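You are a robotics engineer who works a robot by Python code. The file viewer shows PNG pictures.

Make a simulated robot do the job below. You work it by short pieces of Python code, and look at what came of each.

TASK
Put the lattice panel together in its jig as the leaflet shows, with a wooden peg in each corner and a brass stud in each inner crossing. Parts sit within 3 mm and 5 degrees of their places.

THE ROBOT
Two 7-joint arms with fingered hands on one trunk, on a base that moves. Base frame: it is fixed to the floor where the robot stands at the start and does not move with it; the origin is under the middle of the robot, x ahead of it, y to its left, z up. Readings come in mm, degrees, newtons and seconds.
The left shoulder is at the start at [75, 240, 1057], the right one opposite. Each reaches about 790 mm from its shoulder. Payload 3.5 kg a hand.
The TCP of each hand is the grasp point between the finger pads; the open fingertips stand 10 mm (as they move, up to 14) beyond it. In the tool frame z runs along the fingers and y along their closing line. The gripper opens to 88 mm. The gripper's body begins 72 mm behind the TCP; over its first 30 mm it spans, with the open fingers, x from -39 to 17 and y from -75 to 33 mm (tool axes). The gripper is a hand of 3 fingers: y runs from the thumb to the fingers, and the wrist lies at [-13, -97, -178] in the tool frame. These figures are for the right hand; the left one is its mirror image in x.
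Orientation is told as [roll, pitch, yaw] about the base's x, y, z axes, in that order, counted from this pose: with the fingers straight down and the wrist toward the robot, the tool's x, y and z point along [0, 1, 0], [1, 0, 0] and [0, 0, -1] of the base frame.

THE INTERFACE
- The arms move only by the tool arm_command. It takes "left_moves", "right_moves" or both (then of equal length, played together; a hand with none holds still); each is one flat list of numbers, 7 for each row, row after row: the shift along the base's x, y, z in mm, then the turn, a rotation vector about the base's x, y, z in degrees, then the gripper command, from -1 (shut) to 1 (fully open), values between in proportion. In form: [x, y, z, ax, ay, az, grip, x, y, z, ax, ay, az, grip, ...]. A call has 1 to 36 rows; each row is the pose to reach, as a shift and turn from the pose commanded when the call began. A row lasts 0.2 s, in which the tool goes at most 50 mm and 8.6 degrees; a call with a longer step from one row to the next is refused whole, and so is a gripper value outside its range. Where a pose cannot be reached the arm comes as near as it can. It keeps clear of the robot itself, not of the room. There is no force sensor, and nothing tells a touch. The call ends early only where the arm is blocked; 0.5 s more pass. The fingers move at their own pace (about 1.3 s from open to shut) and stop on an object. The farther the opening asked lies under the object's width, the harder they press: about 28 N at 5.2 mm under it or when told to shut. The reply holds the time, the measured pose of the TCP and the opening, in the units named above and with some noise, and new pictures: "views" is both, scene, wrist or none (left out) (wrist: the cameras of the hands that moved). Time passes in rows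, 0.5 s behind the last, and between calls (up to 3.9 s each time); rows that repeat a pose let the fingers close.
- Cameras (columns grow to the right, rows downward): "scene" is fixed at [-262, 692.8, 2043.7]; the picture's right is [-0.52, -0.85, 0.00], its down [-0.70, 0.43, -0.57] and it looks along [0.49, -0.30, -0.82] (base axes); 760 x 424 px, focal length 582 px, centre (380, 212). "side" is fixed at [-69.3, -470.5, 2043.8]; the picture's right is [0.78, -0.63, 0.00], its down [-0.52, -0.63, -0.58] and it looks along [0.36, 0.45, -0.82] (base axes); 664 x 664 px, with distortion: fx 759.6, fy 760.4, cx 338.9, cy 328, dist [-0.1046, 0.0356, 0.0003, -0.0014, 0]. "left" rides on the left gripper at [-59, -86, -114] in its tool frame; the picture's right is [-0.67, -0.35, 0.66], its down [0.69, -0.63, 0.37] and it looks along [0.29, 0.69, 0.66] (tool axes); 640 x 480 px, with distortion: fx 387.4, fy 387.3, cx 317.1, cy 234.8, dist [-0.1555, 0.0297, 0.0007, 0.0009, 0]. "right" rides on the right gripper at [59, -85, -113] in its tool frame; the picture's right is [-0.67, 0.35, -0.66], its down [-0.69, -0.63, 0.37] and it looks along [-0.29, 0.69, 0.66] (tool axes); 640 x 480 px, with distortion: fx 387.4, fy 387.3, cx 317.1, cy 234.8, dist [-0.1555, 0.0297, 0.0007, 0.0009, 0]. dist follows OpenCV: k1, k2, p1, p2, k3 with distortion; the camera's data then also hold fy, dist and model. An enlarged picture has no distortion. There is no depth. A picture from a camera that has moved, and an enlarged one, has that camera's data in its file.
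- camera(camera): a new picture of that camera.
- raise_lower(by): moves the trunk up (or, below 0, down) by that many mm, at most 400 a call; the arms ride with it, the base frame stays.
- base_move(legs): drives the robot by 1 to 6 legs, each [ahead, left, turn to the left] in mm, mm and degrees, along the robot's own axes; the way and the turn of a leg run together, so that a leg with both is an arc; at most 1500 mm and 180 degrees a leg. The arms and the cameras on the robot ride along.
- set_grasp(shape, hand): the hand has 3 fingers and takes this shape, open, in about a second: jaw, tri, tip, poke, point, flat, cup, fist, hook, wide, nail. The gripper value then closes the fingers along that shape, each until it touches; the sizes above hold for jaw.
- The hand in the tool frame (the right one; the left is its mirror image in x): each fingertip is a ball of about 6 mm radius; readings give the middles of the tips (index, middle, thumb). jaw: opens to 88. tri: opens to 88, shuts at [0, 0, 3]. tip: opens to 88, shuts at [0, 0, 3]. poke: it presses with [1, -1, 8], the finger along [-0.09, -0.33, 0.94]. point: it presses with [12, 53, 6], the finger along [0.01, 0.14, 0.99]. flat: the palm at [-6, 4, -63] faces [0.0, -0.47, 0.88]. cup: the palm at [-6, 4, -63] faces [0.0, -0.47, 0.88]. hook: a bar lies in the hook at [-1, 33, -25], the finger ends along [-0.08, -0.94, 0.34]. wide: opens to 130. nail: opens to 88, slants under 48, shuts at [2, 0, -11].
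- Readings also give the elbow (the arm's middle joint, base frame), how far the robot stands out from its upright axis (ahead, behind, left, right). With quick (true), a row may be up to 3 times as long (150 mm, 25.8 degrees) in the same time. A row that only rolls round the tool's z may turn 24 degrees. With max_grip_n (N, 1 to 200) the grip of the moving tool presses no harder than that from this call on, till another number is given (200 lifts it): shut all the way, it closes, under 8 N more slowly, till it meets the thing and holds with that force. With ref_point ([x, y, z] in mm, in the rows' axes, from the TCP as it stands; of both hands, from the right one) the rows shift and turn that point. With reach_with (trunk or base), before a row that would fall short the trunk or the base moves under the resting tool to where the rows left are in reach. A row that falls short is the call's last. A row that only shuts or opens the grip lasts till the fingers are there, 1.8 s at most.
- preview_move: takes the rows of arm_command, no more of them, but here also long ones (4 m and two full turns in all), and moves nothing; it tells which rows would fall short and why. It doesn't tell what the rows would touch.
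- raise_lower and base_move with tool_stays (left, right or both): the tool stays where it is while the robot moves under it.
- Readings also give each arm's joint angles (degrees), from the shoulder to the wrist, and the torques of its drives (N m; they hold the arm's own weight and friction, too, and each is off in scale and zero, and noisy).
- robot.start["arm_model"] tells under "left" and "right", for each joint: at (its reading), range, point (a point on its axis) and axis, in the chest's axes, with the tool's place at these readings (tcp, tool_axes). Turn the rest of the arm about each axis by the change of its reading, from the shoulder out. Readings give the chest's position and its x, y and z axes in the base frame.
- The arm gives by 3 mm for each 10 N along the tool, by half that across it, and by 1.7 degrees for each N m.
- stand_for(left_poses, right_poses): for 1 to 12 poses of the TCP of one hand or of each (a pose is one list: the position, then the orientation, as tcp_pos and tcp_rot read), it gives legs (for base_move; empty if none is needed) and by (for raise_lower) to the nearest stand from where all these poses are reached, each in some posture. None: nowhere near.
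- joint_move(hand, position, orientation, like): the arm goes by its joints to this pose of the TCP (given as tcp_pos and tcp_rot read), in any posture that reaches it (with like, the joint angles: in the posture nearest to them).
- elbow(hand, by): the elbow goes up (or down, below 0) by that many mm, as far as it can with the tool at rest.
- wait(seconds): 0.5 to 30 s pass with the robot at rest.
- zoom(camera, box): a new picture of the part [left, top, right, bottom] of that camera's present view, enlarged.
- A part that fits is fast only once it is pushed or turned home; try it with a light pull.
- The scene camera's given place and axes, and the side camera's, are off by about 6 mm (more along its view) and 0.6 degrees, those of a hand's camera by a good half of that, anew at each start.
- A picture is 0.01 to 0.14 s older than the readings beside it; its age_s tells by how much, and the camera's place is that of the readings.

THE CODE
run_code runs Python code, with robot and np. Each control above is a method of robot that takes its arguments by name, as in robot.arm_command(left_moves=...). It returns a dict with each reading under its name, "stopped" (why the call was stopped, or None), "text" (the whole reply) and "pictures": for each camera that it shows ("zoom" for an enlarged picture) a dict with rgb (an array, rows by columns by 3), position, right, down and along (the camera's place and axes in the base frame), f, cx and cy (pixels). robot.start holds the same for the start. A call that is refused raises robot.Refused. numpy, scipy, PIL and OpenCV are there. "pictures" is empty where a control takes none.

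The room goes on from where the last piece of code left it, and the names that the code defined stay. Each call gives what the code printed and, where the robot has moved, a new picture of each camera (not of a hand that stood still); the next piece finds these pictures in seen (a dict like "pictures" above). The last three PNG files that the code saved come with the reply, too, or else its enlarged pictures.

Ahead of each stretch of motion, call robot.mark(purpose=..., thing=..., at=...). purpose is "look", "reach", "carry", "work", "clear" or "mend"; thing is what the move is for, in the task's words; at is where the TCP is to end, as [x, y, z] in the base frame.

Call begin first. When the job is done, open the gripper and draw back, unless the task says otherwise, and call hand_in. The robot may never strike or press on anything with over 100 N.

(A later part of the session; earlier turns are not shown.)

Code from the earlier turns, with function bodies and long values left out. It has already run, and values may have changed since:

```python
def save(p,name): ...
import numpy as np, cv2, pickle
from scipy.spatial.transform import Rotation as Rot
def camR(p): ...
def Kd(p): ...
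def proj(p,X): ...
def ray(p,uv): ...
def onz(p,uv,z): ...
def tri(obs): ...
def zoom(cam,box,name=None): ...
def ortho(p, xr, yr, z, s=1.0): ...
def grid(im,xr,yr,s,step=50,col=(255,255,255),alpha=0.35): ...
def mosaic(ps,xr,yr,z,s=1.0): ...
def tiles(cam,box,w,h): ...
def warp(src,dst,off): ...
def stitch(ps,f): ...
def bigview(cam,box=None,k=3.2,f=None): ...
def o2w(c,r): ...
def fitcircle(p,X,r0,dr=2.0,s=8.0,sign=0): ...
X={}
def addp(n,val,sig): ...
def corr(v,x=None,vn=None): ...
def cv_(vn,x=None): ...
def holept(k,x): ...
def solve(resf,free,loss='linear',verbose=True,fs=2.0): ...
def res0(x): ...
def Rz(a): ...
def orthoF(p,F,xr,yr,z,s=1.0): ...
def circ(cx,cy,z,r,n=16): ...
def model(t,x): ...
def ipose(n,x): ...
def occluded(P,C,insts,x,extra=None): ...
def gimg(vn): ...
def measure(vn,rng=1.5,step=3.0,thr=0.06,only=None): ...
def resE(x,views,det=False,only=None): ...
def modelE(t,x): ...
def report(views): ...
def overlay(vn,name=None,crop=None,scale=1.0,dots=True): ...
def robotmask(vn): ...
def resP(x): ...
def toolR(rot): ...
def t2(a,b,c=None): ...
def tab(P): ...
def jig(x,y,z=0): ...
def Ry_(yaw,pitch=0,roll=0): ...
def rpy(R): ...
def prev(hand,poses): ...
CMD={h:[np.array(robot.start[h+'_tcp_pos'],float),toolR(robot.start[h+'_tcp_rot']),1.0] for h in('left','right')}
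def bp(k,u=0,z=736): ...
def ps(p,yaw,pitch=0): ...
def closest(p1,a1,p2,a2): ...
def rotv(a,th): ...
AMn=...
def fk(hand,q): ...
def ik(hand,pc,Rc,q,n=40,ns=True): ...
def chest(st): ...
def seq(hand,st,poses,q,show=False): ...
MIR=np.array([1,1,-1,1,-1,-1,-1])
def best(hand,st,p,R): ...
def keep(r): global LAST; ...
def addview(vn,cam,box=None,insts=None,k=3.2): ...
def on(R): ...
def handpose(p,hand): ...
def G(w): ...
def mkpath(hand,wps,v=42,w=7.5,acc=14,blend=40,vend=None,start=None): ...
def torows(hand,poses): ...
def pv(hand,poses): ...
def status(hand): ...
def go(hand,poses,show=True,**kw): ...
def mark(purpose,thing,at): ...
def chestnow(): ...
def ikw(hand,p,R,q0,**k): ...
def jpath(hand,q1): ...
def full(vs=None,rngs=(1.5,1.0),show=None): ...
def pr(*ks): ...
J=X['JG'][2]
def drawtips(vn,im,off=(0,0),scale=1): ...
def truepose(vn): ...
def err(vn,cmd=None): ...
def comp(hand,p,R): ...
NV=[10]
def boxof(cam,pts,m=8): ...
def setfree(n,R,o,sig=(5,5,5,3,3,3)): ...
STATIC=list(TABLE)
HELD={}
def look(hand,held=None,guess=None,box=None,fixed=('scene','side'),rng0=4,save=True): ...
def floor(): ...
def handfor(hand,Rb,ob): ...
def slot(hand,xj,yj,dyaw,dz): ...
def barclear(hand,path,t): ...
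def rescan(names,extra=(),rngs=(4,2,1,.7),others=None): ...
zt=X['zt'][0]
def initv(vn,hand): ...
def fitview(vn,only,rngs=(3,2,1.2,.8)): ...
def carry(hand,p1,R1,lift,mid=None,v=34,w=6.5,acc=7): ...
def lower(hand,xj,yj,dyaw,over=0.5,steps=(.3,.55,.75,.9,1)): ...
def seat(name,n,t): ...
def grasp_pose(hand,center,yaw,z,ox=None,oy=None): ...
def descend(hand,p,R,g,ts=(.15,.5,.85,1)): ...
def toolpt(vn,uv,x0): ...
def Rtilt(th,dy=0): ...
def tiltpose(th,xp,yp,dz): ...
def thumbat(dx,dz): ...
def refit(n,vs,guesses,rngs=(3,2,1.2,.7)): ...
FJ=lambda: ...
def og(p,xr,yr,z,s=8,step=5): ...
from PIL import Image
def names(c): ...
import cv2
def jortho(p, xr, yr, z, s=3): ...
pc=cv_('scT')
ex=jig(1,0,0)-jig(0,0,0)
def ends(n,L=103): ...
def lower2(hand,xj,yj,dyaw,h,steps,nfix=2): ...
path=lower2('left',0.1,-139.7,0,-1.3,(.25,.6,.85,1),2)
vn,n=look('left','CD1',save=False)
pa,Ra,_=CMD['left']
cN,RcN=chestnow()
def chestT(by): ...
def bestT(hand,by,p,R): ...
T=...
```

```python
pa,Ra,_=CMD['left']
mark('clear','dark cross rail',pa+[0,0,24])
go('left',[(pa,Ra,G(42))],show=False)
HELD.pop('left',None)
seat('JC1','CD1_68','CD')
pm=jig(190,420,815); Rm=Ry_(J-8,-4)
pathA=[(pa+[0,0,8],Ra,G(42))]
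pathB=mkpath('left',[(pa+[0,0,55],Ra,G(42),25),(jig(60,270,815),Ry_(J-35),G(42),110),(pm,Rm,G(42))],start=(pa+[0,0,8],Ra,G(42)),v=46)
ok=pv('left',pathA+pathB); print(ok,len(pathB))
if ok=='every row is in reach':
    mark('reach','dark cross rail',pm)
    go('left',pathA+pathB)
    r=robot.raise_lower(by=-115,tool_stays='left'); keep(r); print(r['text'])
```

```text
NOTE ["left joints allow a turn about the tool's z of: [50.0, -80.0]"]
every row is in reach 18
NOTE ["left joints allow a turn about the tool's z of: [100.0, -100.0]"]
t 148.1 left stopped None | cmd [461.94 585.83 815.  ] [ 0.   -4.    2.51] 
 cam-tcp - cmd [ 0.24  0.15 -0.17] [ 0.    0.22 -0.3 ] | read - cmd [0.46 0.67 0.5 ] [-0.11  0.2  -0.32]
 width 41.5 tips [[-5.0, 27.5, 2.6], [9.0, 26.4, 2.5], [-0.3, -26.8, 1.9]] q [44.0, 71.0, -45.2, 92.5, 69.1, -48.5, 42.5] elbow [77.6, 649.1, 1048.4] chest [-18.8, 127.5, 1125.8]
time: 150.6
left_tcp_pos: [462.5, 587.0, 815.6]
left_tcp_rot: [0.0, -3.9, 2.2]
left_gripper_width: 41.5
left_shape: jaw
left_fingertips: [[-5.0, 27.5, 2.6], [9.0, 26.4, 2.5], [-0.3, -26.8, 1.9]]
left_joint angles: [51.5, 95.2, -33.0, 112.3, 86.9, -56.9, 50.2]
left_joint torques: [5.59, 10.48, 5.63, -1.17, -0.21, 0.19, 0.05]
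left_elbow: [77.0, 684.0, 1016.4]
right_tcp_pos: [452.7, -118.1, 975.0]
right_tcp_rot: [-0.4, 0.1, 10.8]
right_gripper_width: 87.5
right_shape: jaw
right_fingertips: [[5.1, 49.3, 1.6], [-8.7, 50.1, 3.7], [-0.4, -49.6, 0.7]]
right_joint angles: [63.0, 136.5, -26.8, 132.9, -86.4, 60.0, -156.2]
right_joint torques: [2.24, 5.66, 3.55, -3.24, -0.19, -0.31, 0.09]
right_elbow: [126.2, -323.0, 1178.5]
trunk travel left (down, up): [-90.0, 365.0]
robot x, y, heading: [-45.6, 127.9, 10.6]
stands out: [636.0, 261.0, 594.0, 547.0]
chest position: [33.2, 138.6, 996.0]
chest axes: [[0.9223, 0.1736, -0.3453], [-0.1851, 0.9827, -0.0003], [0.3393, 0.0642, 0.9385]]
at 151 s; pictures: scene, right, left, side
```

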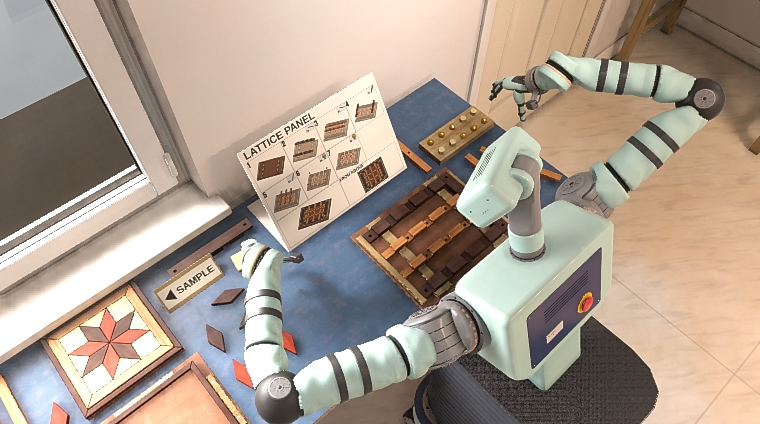

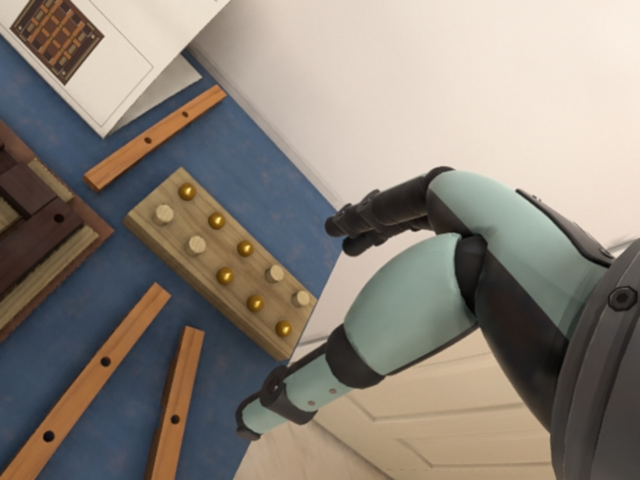

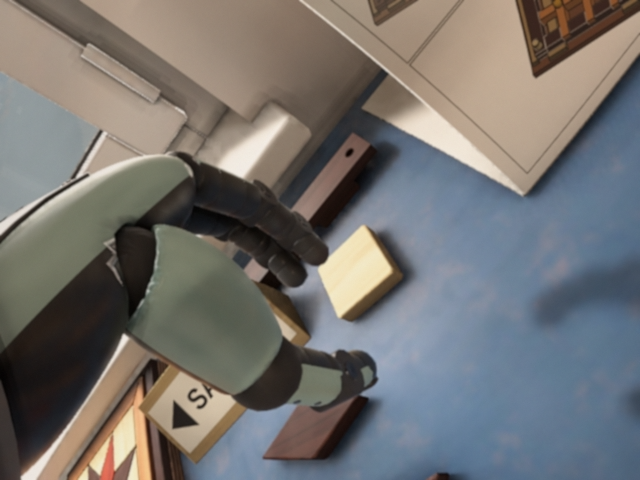

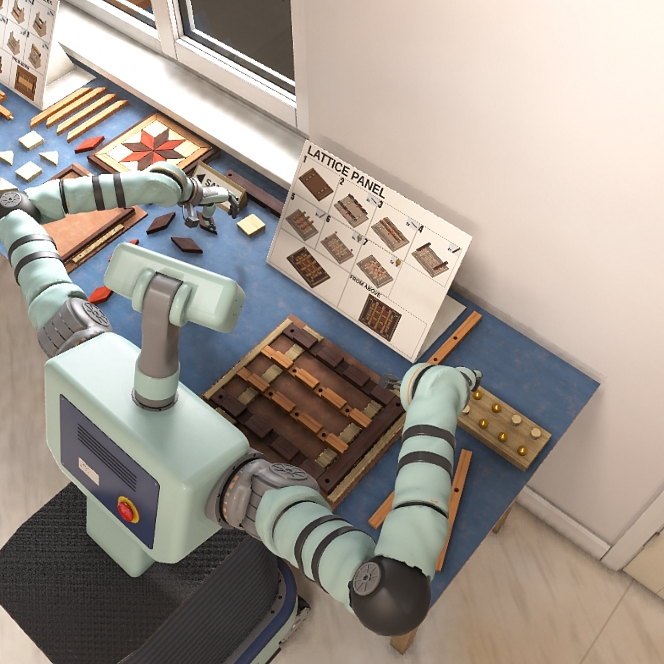

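```python
for h in('left','right'):
    p_,R_=handpose(robot.camera(camera=h)['pictures'][h],h); print(h,p_-CMD[h][0],rpy(R_))
    CMD[h]=[p_,R_,CMD[h][2]]
vn,n=look('left',save=False)
vL=vn
pl=cv_(vL); print(pl['rgb'].shape)
im=np.ascontiguousarray(pl['rgb']).copy()
def dline(im,p,A,B,col=(0,255,0),k=1):
    P=np.linspace(A,B,30); uv=np.array(proj(p,P))*k
    for a,b in zip(uv[:-1],uv[1:]): cv2.line(im,tuple(np.round(a).astype(int)),tuple(np.round(b).astype(int)),col,1,cv2.LINE_AA)
ims=np.ascontiguousarray(pc['rgb']).copy()
for p,i in((pl,im),(pc,ims)):
    dline(i,p,jig(398,370,754),jig(398,700,754)); dline(i,p,jig(398,370,785),jig(398,700,785),(255,0,0))
    dline(i,p,jig(317,484,772),jig(317,646,772),(0,255,255)); dline(i,p,jig(317,484,772),jig(317,484,zt),(0,255,255))
Image.fromarray(im[:1200,:1300]).save('a.png'); Image.fromarray(ims).save('b.png')
```

```text
left [0.1  0.65 0.52] [ 0.02 -3.89  2.25]
right [  -0.45    1.14 -113.4 ] [-0.41  0.07 10.74]
L70 hand err [ 0.17 -0.61  0.13] [ 0.03  0.02 -0.07] v [ 0.26 -0.49 -0.16  0.03  0.02  0.07]
L70 CD2:91/0.03
(1581, 1655, 3)
at 151 s; pictures: a.png, b.png
```

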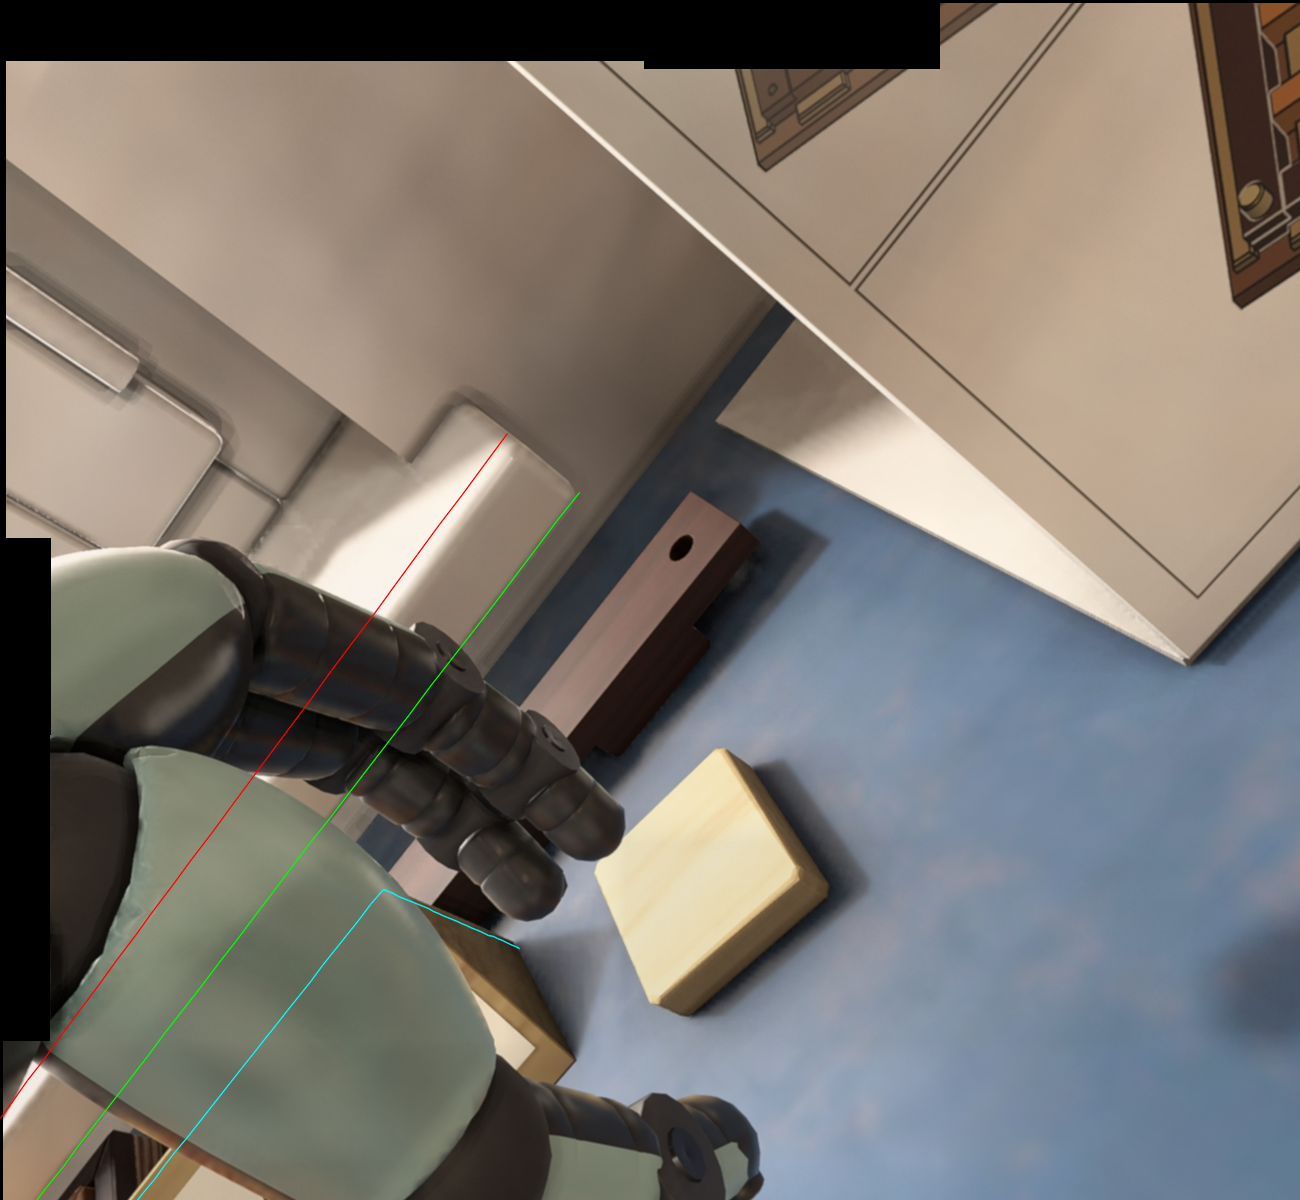

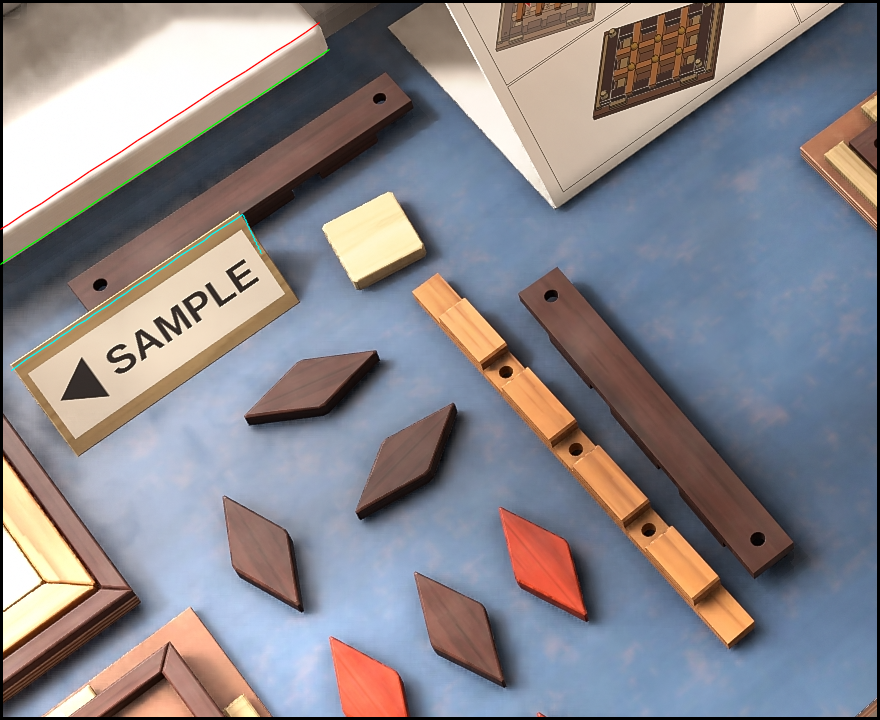

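```python
def ray(p,uv):
    d=np.array(p['along'])+np.array(p['right'])*(uv[0]-p['cx'])/p['f']+np.array(p['down'])*(uv[1]-p['cy'])/p['f']; return np.array(p['position']),d/np.linalg.norm(d)
pt,Rt=truepose(vL)
def intool(uv,x):
    o,d=ray(pl,uv); o=Rt.T@(o-pt); d=Rt.T@d; t=(x-o[0])/d[0]; return o+t*d
for nme,uv,xs in[('PIP',(450,658),(-11,-12,-13)),('DIP',(551,738),(-10,-11,-12)),('tip',(590,822),(-5,)),('tipM',(528,882),(9,)),('thumbIP',(683,1152),(-7,-8,-9)),('thumbtip',(720,1140),(0,))]:
    print(nme,[intool(uv,x).round(1) for x in xs])
Image.fromarray(zoom('side',[180,165,260,245])['rgb']).save('z2.png')
```

```text
PIP [array([-11. ,  43.5, -26.2]), array([-12. ,  40.9, -27.9]), array([-13. ,  38.2, -29.7])]
DIP [array([-10. ,  38.4,  -5.7]), array([-11. ,  35.9,  -7.8]), array([-12. ,  33.4,  -9.9])]
tip [array([-5. , 28.2,  3.5])]
tipM [array([ 9. , 27.1,  2.1])]
thumbIP [array([ -7. , -35.5, -16.7]), array([ -8. , -36.4, -18.5]), array([ -9. , -37.4, -20.3])]
thumbtip [array([ -0. , -25.8,   5.6])]
at 151 s; pictures: z2.png
```

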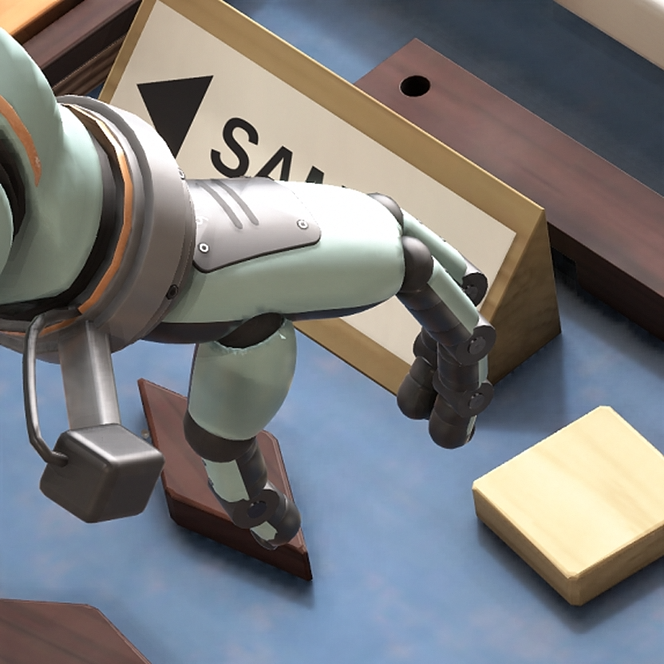

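```python
def grasp_t(hand,center,yaw,z,ox,oy,pitch=0,roll=0):
    p=np.r_[center[:2],z]-Ry_(yaw)@[ox,oy,0]; return comp(hand,p,Ry_(yaw,pitch,roll))
yw=X['CD2'][2]-90
ph,Rh_=grasp_t('left',bp('CD2'),yw,zt+40,1.9,3.5,-5)
path=mkpath('left',[(np.r_[ph[:2],808],Rh_,G(38),30),(ph,Rh_,G(38))],v=40)
ok=pv('left',path); print(ok,[tab(p[0]).round() for p in path])
if ok=='every row is in reach':
    mark('reach','dark cross rail',ph)
    go('left',path)
    vn,n=look('left')
```

```text
every row is in reach [array([198., 423., 815.]), array([218., 429., 814.]), array([251., 439., 813.]), array([288., 450., 811.]), array([324., 461., 809.]), array([347., 468., 789.]), array([348., 468., 769.]), array([348., 468., 761.])]
NOTE ["left joints allow a turn about the tool's z of: [40.0, -90.0]"]
t 152.5 left stopped None | cmd [608.62 661.85 761.41] [-0.03 -5.01 10.39] 
 cam-tcp - cmd [-0.27 -1.29 -0.83] [-0.03 -0.07 -0.07] | read - cmd [-0.72 -1.65 -0.81] [0.03 0.02 0.01]
 width 38.8 tips [[-5.0, 25.6, 3.1], [9.0, 25.2, 3.3], [-0.2, -25.7, 1.8]] q [69.9, 64.2, -38.5, 65.3, 80.6, -60.5, 30.8] elbow [205.3, 629.8, 924.5] chest [34.6, 138.7, 995.8]
L71 hand err [-1.02 -1.31 -0.45] [-0.   -0.17 -0.12] v [ 0.02  0.63 -0.8   0.1  -0.05  0.01]
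L71 CD2:147/0.05
at 152 s; pictures: scene, left, side, a.png
```

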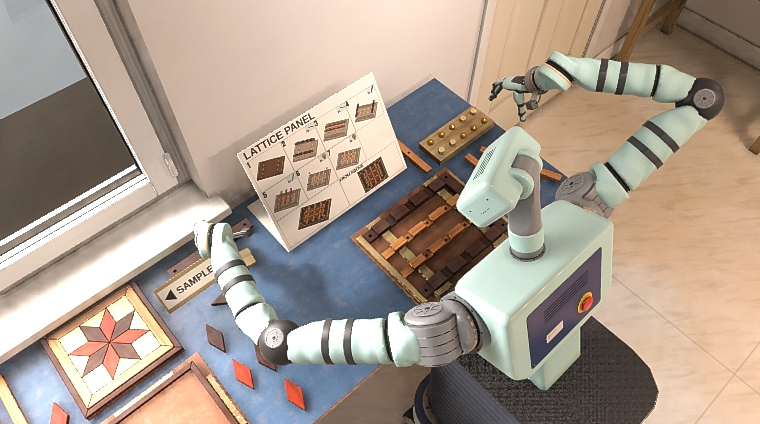

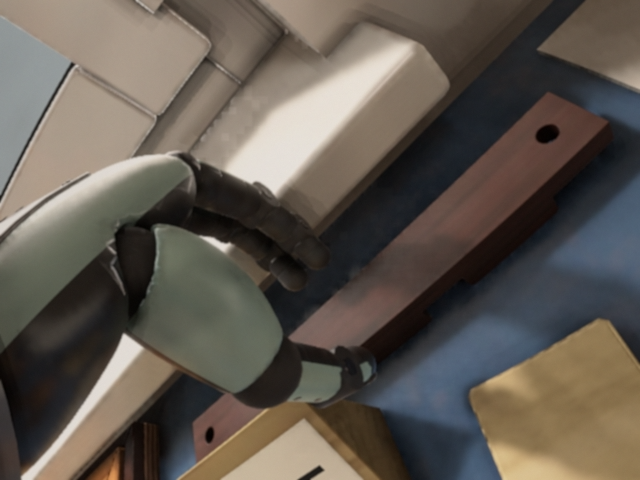

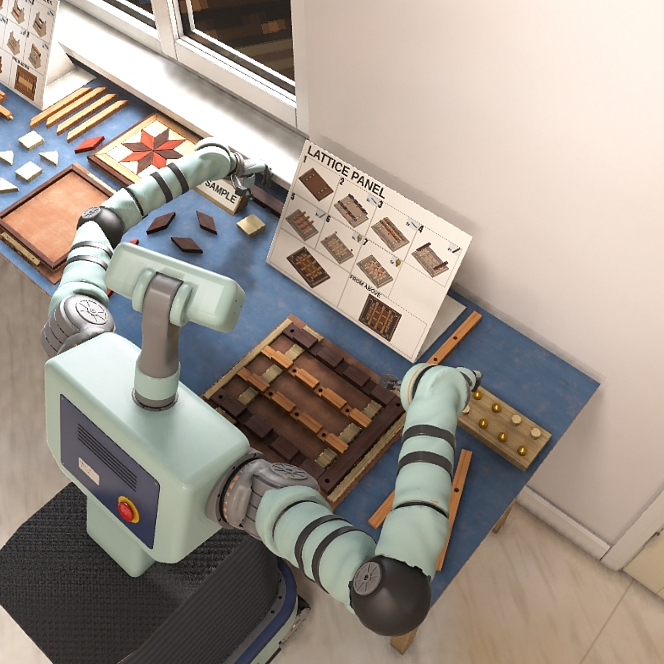

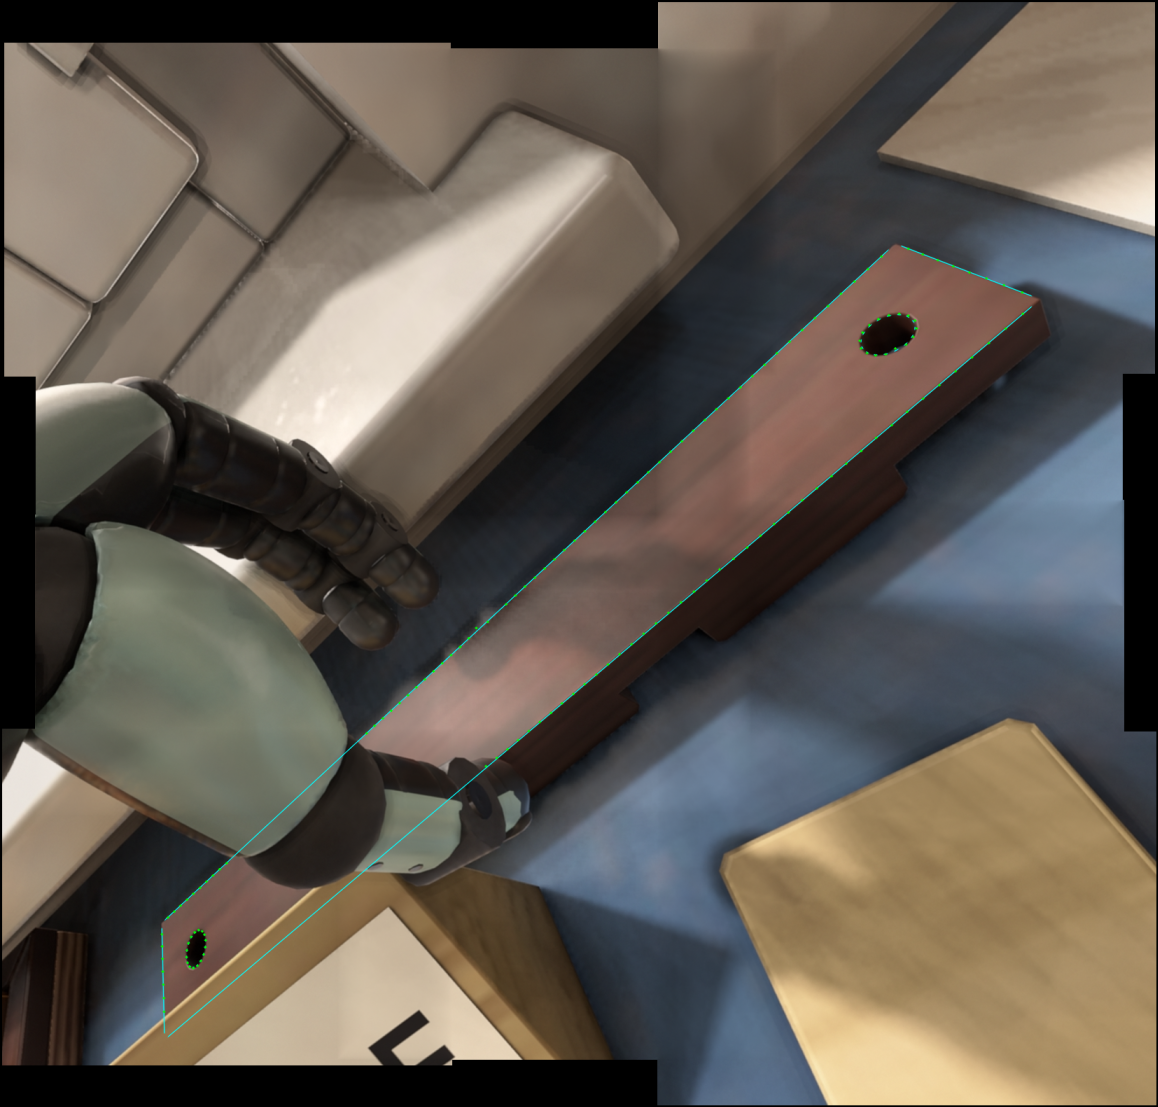

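```python
pg,Rg=grasp_t('left',bp('CD2'),yw,zt+15.6,1.9,2.6,-5)
mark('reach','dark cross rail',pg)
path=descend('left',pg,Rg,G(38),ts=(.2,.55,.85,1))+[(pg,Rg,-1)]
go('left',path,max_grip_n=10)
STATIC.remove('CD2')
Rg_,og_=ipose('CD2',X)
vn,n=look('left','CD2',(Rg_,og_-3*ex))
```

```text
NOTE ["left joints allow a turn about the tool's z of: [40.0, -90.0]"]
t 154.6 left stopped None | cmd [610.69 662.71 737.59] [ 0.04 -4.83 10.44] 
 cam-tcp - cmd [ 1.22 -1.17 -1.  ] [ 0.09 -0.33  0.  ] | read - cmd [ 0.91 -0.31 -0.09] [ 0.09 -0.15  0.06]
 width 26.4 tips [[-5.0, 17.5, 3.2], [8.9, 19.3, 3.6], [0.5, -18.2, 1.7]] q [68.9, 61.9, -38.8, 62.3, 78.8, -57.3, 28.7] elbow [208.8, 624.3, 915.4] chest [34.2, 138.4, 995.8]
Traceback (most recent call last):
  File "code111", line 7, in <module>
    vn,n=look('left','CD2',(Rg_,og_-3*ex))
         ~~~~^^^^^^^^^^^^^^^^^^^^^^^^^^^^^
  File "code12", line 36, in solve
    sol=least_squares(f,np.concatenate([X[k] for k in free]),method='lm',x_scale=np.minimum(sg,1),diff_step=None,max_nfev=30*(len(pr)+1))
  File "code12", line 33, in f
    r=resf(un(v))
ValueError: need at least one array to concatenate
at 155 s; pictures: scene, left, side, 1220_zoom.png, 1221_zoom.png, 1222_zoom.png
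```

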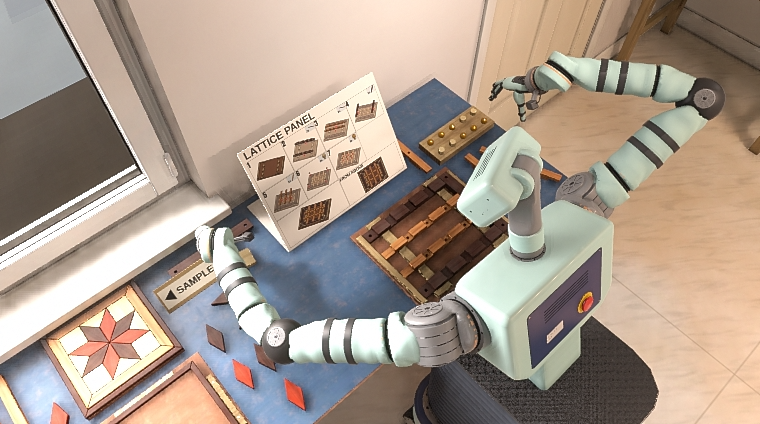

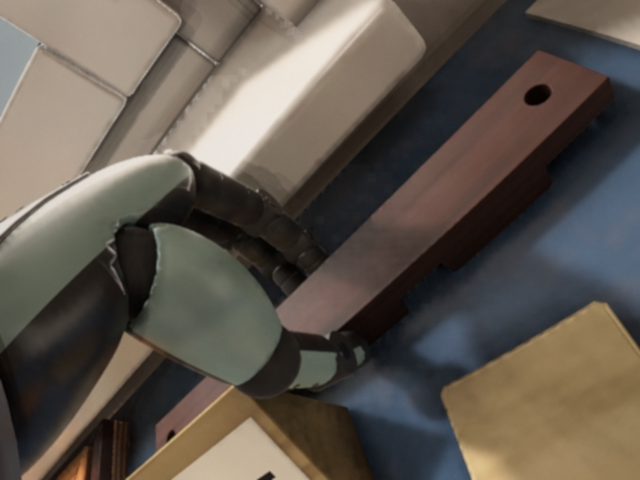

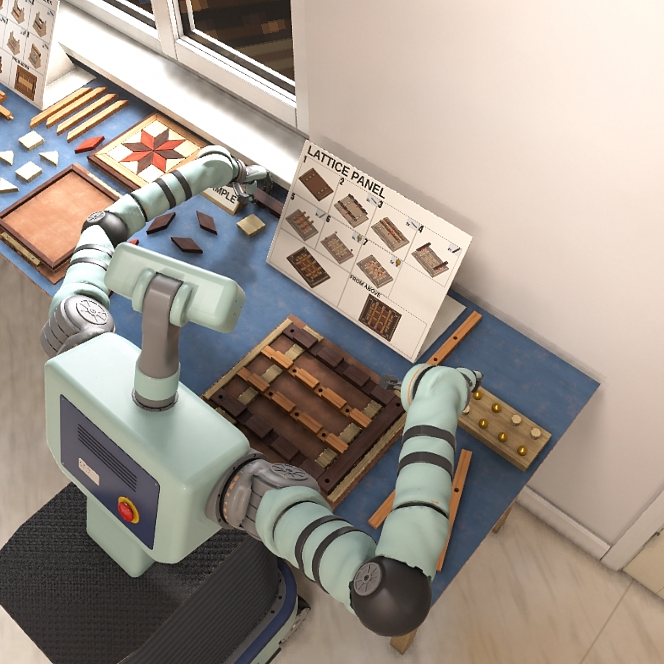

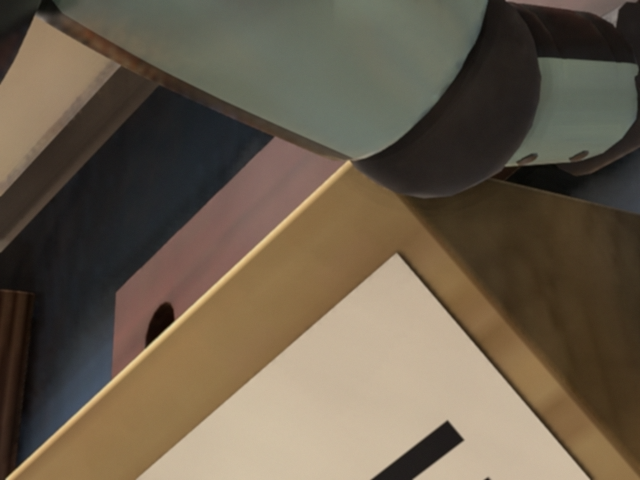

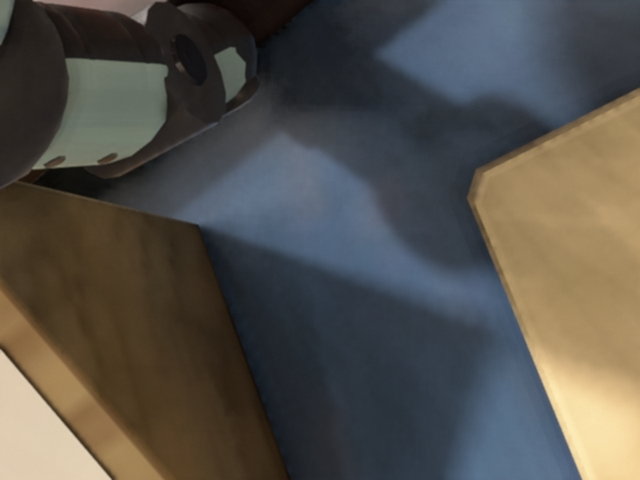

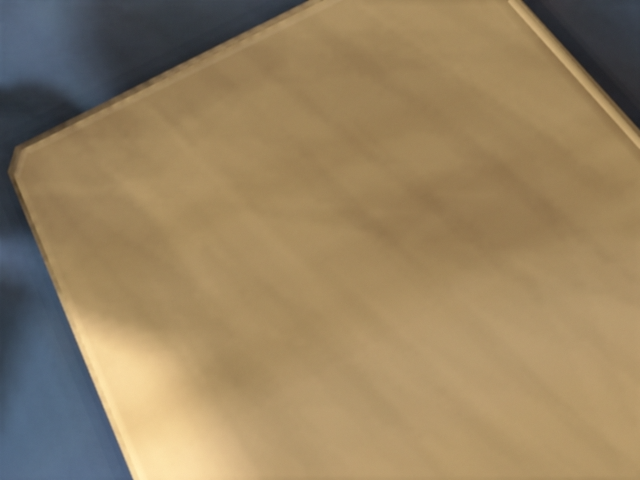

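```python
X['CD2'][:2]-=2*ex[:2]
vs=rescan(['CD2'])
STATIC.append('CD2'); vn,n=look('left',save=False); STATIC.remove('CD2')
def setheld(hand,vn,name):
    pt,Rt=truepose(vn); Rb,ob=ipose(name,X); HELD[hand]=(Rt.T@Rb,Rt.T@(ob-pt)); print('held',HELD[hand][1],HELD[hand][0].round(3))
setheld('left',vn,'CD2')
overlay(vn,'a.png',scale=.6)
pa,Ra,_=CMD['left']
p1,R1=slot('left',0,141.5,0,24)
zc=pa[2]+72
path=mkpath('left',[(np.r_[pa[:2],zc],Ra,-1,8),(jig(215,450,zc),Ry_(J-6,-5),-1,70),(jig(60,310,zc-5),Ry_(J-52,-5),-1,90),(np.r_[p1[:2],zc-10],R1,-1,20),(p1,R1,-1)],v=34,w=6.5,acc=7)
barclear('left',path,'CD'); ok=pv('left',path); print(ok,len(path))
```

```text
CD2 [609.59 663.32 100.66] moved [-0.34 -0.06  0.33] jig [349.3  469.28 721.54]
scene73 CD2:112/0.07
side73 CD2:86/0.08
L74 hand err [ 0.05 -0.88 -0.39] [ 0.11 -0.46  0.02] v [-0.22  0.94 -1.1   0.07 -0.09 -0.06]
L74 CD2:137/0.04
held [ 1.65 -2.31 15.52] [[ 1.   -0.    0.  ]
 [-0.   -1.    0.09]
 [ 0.   -0.09 -1.  ]]
[350. 468. 743.] x 334.0 364.0 y 350.0 590.0 z 727.0
[350. 468. 755.] x 334.0 364.0 y 350.0 590.0 z 739.0
[350. 468. 774.] x 334.0 364.0 y 350.0 590.0 z 758.0
[350. 468. 800.] x 334.0 364.0 y 350.0 590.0 z 784.0
[325. 465. 810.] x 308.0 341.0 y 347.0 587.0 z 794.0
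[292. 461. 810.] x 271.0 311.0 y 342.0 583.0 z 794.0
[259. 455. 810.] x 235.0 282.0 y 336.0 577.0 z 794.0
[227. 445. 809.] x 196.0 257.0 y 326.0 567.0 z 793.0
[198. 430. 809.] x 157.0 237.0 y 312.0 552.0 z 793.0
[172. 411. 808.] x 119.0 224.0 y 294.0 531.0 z 792.0
[150. 391. 807.] x 86.0 214.0 y 278.0 508.0 z 792.0
[129. 372. 807.] x 53.0 204.0 y 264.0 484.0 z 791.0
[107. 352. 806.] x 22.0 193.0 y 250.0 458.0 z 790.0
[ 88. 331. 805.] x -6.0 183.0 y 237.0 429.0 z 789.0
[ 71. 308. 805.] x -31.0 173.0 y 223.0 398.0 z 789.0
[ 55. 284. 804.] x -53.0 165.0 y 208.0 363.0 z 788.0
[ 42. 258. 803.] x -71.0 157.0 y 193.0 327.0 z 787.0
[ 31. 231. 802.] x -85.0 150.0 y 177.0 287.0 z 786.0
[ 21. 202. 801.] x -98.0 142.0 y 161.0 247.0 z 785.0
[ 11. 176. 801.] x -108.0 133.0 y 146.0 208.0 z 784.0
[  3. 155. 800.] x -116.0 125.0 y 135.0 177.0 z 783.0
[ -1. 143. 790.] x -119.0 120.0 y 128.0 159.0 z 773.0
[ -2. 142. 779.] x -120.0 120.0 y 127.0 157.0 z 762.0
[ -2. 142. 774.] x -120.0 120.0 y 127.0 157.0 z 757.0
every row is in reach 24
at 155 s; pictures: scene, side, a.png
```

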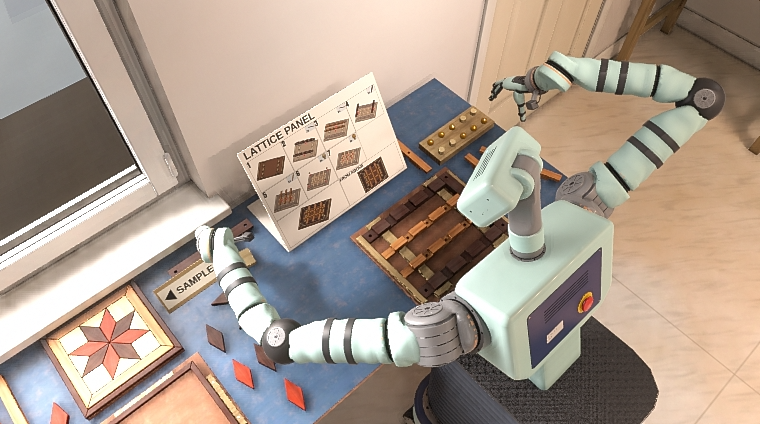

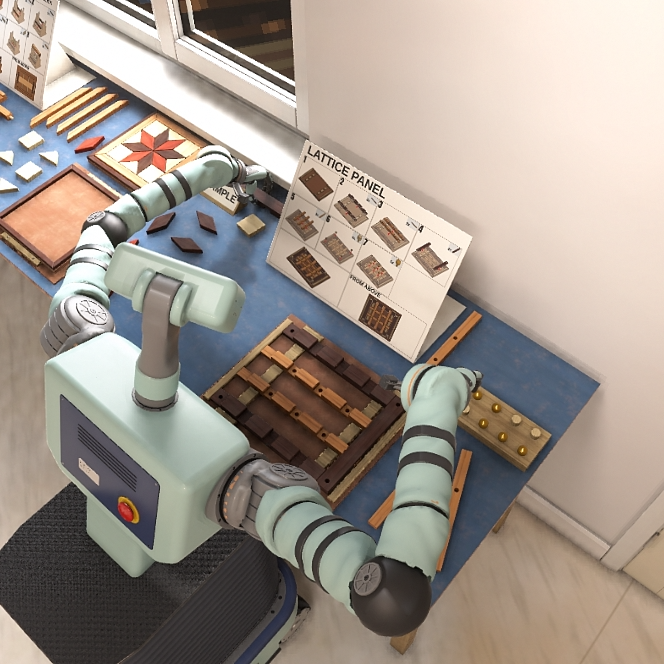

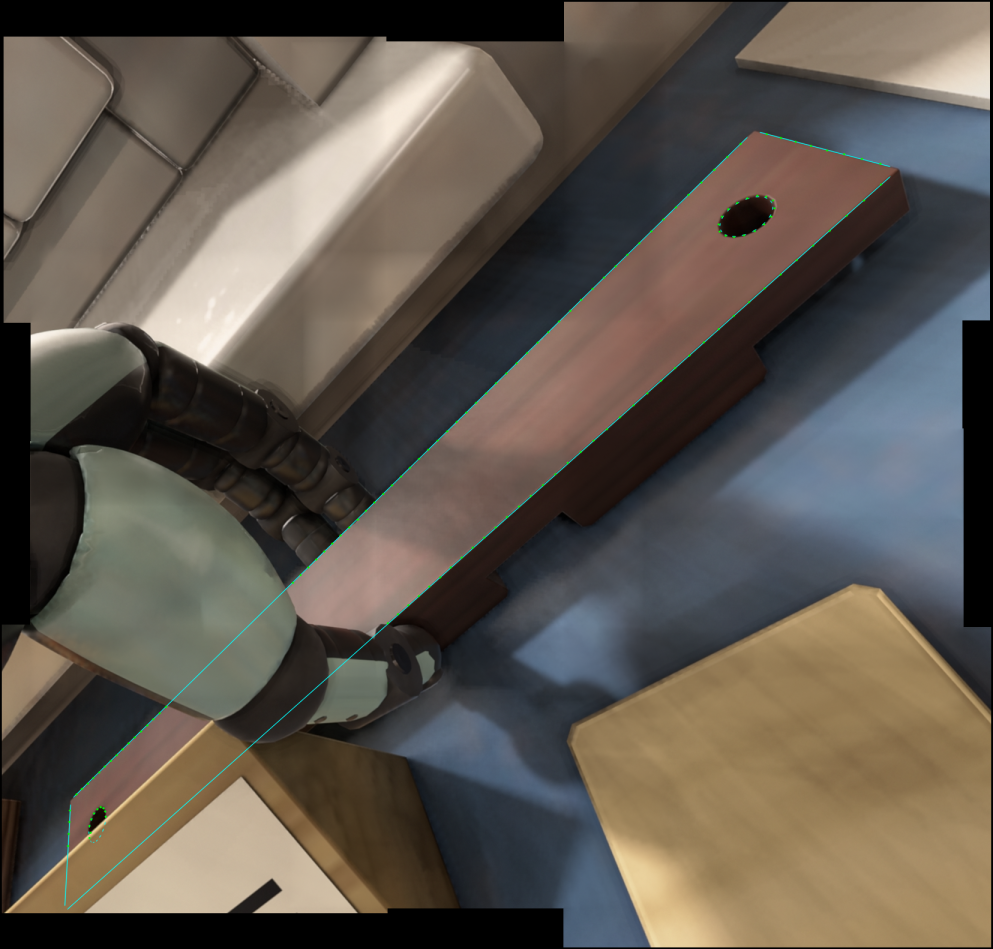

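```python
mark('carry','dark cross rail',p1)
go('left',path)
vn,n=look('left','CD2')
ends(n,105)
```

```text
NOTE ["left joints allow a turn about the tool's z of: [240.0, -20.0]"]
t 159.8 left stopped None | cmd [324.37 277.08 774.15] [ -0.41  -5.33 -79.67] 
 cam-tcp - cmd [-0.81 -3.56 -1.09] [-0.17  0.19  0.14] | read - cmd [ 0.33 -2.08 -0.85] [-0.21  0.15  0.35]
 width 25.1 tips [[-5.0, 17.5, 3.2], [8.9, 19.3, 3.6], [0.9, -20.0, 2.1]] q [61.9, 66.2, -44.3, 135.8, 105.5, -67.3, 4.0] elbow [176.7, 639.7, 907.6] chest [33.6, 137.3, 998.0]
L75 hand err [-0.98 -3.38  0.13] [-0.05  0.26  0.25] v [-0.88 -0.87 -0.84 -0.14  0.07 -0.07]
 joint: hand err [-0.92 -3.47 -0.04] [-0.07  0.26  0.24]
CD2_75 [325.36 274.7  757.7   -1.7    1.61   8.33] in jig [ -1.02 138.99 757.7 ] yaw-J -2.18 | in hand [ 2.27 -2.24 16.25] [87.89  1.13  3.68]
L75 CL1:190/0.19 CL2:196/0.15 CL3:4/0.88 JG:314/0.20 JD2:113/0.09 JD1:29/0.18 JL1:80/0.08 JL2:121/0.08 JC1:161/0.32 CD2_75:163/0.07
scene75 CD2_75:128/0.29
side75 CD2_75:171/0.13
 u -105 [-105.9   142.98  760.65]
 u 105 [103.86 135.   754.75]
at 160 s; pictures: scene, left, side, a.png, b.png, c.png
```

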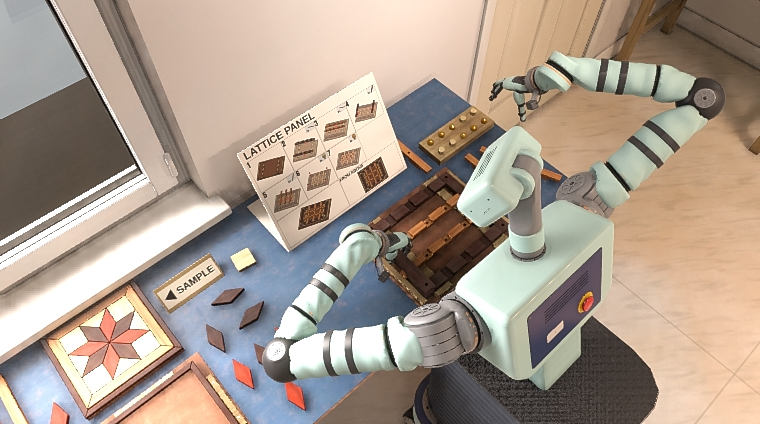

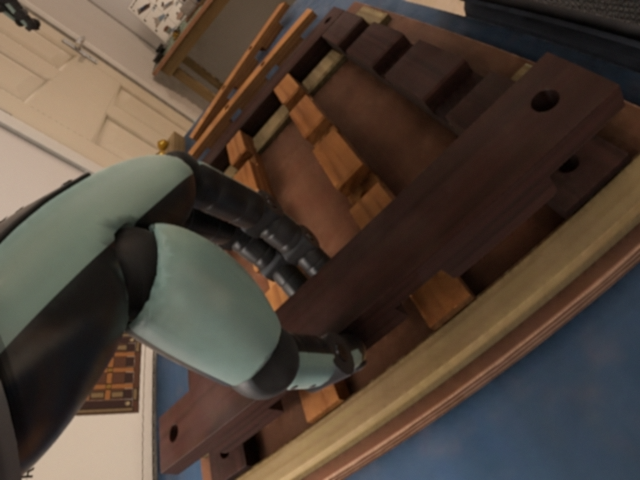

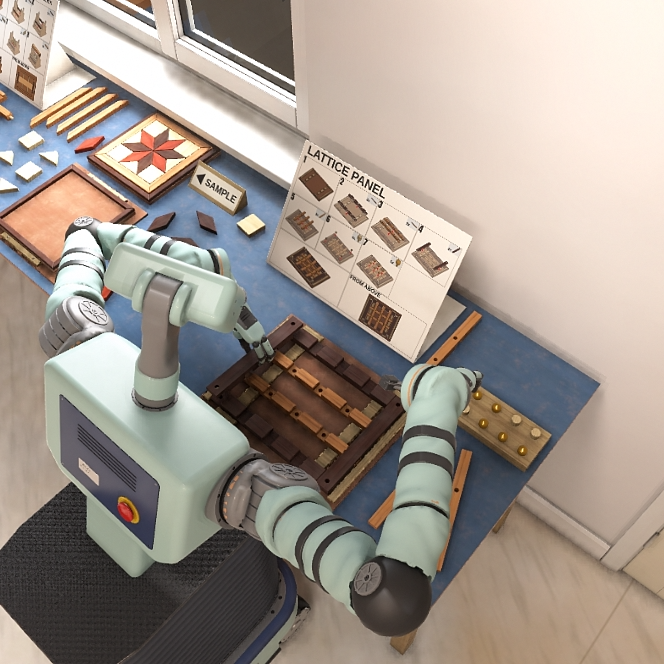

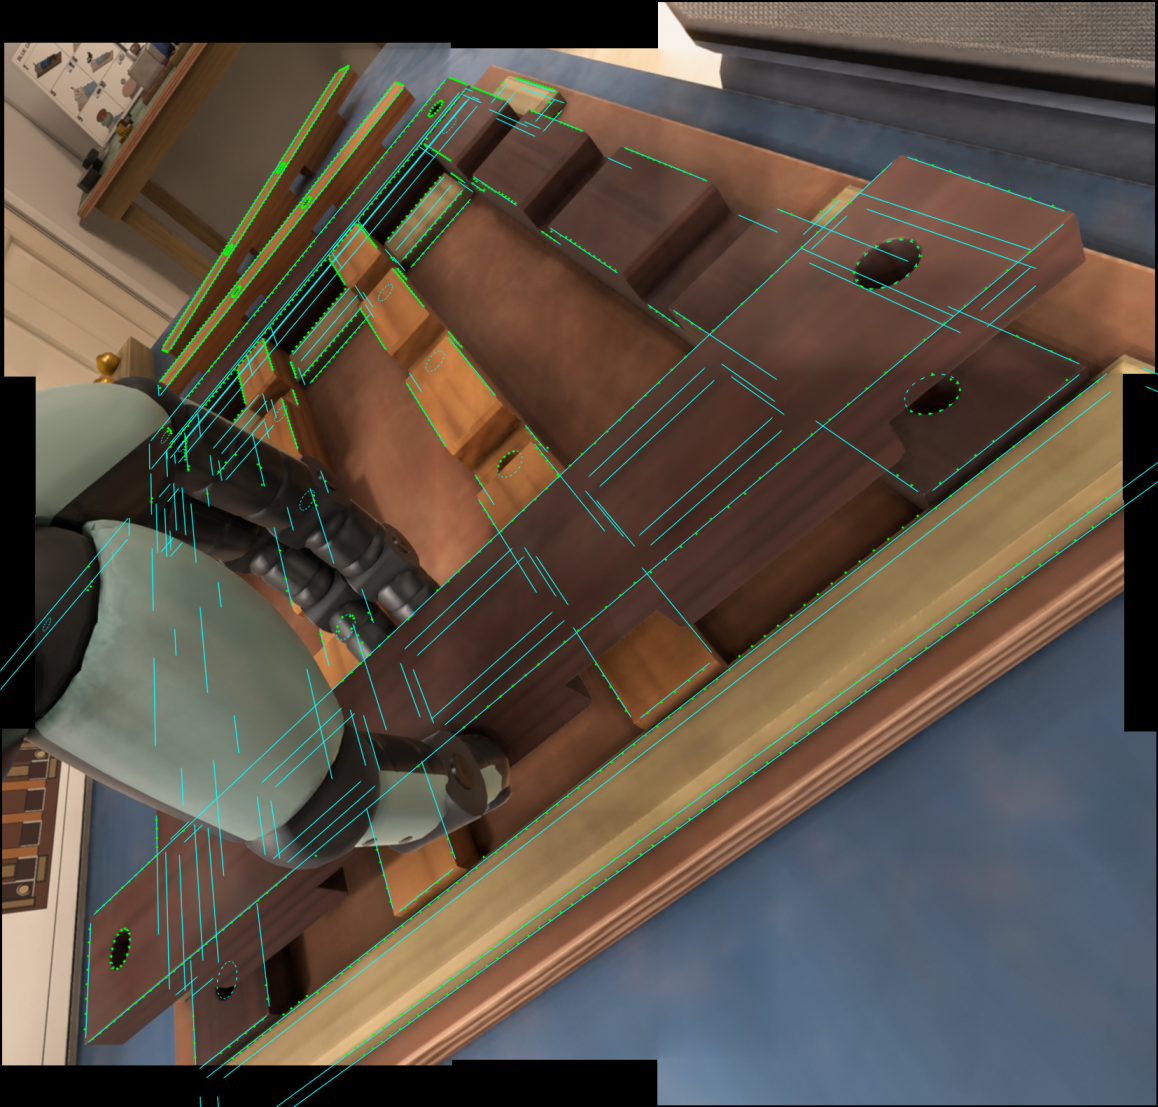

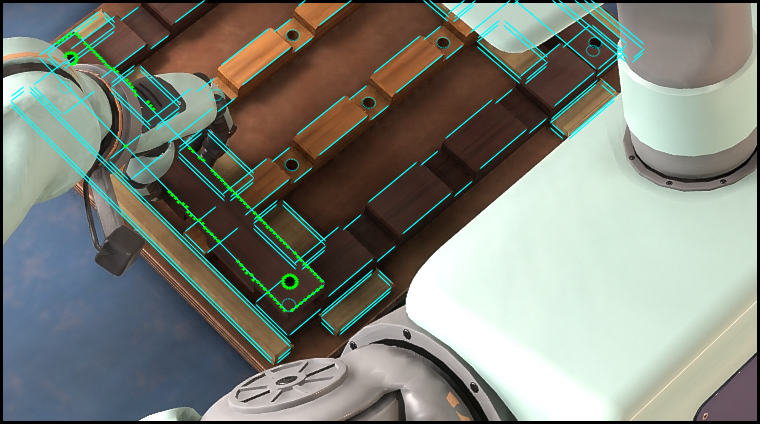

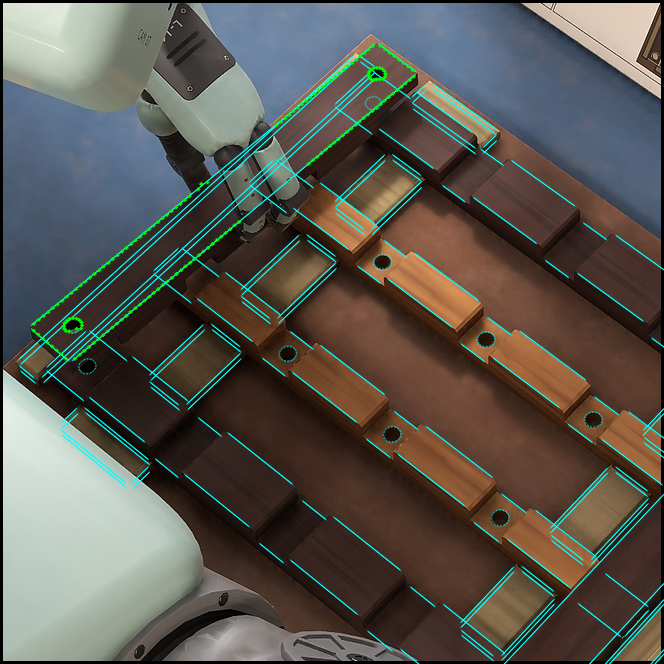

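```python
path=lower2('left',0.1,141.8,-0.2,12.5,(.1,.3,.55,.8,1),5)
mark('carry','dark cross rail',path[-1][0])
go('left',path)
vn,n=look('left','CD2',save=False); ends(n,105)
overlay('side%d'%NV[0],'c.png')
```

```text
NOTE ["left joints allow a turn about the tool's z of: [240.0, -20.0]"]
t 161.1 left stopped None | cmd [324.63 279.43 762.95] [  1.27  -3.7  -77.84] 
 cam-tcp - cmd [-0.48 -2.5  -0.63] [-0.12  0.04 -0.01] | read - cmd [0.07 0.27 0.55] [ 0.   -0.03 -0.06]
 width 24.7 tips [[-4.7, 18.5, 3.7], [8.9, 19.3, 3.6], [-0.7, -18.2, 3.0]] q [61.2, 66.1, -45.4, 136.9, 100.0, -67.7, 7.1] elbow [176.0, 639.7, 903.7] chest [33.5, 137.3, 998.0]
L76 hand err [-0.49 -1.92  0.32] [-0.09  0.11  0.08] v [-0.7  -0.12 -0.93 -0.07  0.04 -0.09]
 joint: hand err [-0.43 -2.03  0.14] [-0.11  0.13  0.07]
CD2_76 [325.79 278.7  746.5    0.01  -0.15  11.91] in jig [  0.13 142.85 746.5 ] yaw-J 1.40 | in hand [ 1.51 -2.04 16.53] [89.66  0.99  3.78]
L76 CL1:184/0.20 CL2:172/0.12 CL3:4/1.79 JG:349/0.16 JD2:92/0.08 JD1:27/0.25 JL1:76/0.06 JL2:125/0.11 JC1:133/0.41 CD2_76:161/0.06
scene76 CD2_76:105/0.22
side76 CD2_76:173/0.13
 u -105 [-104.84  140.28  746.23]
 u 105 [105.1  145.42 746.77]
at 161 s; pictures: scene, left, side, c.png
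```

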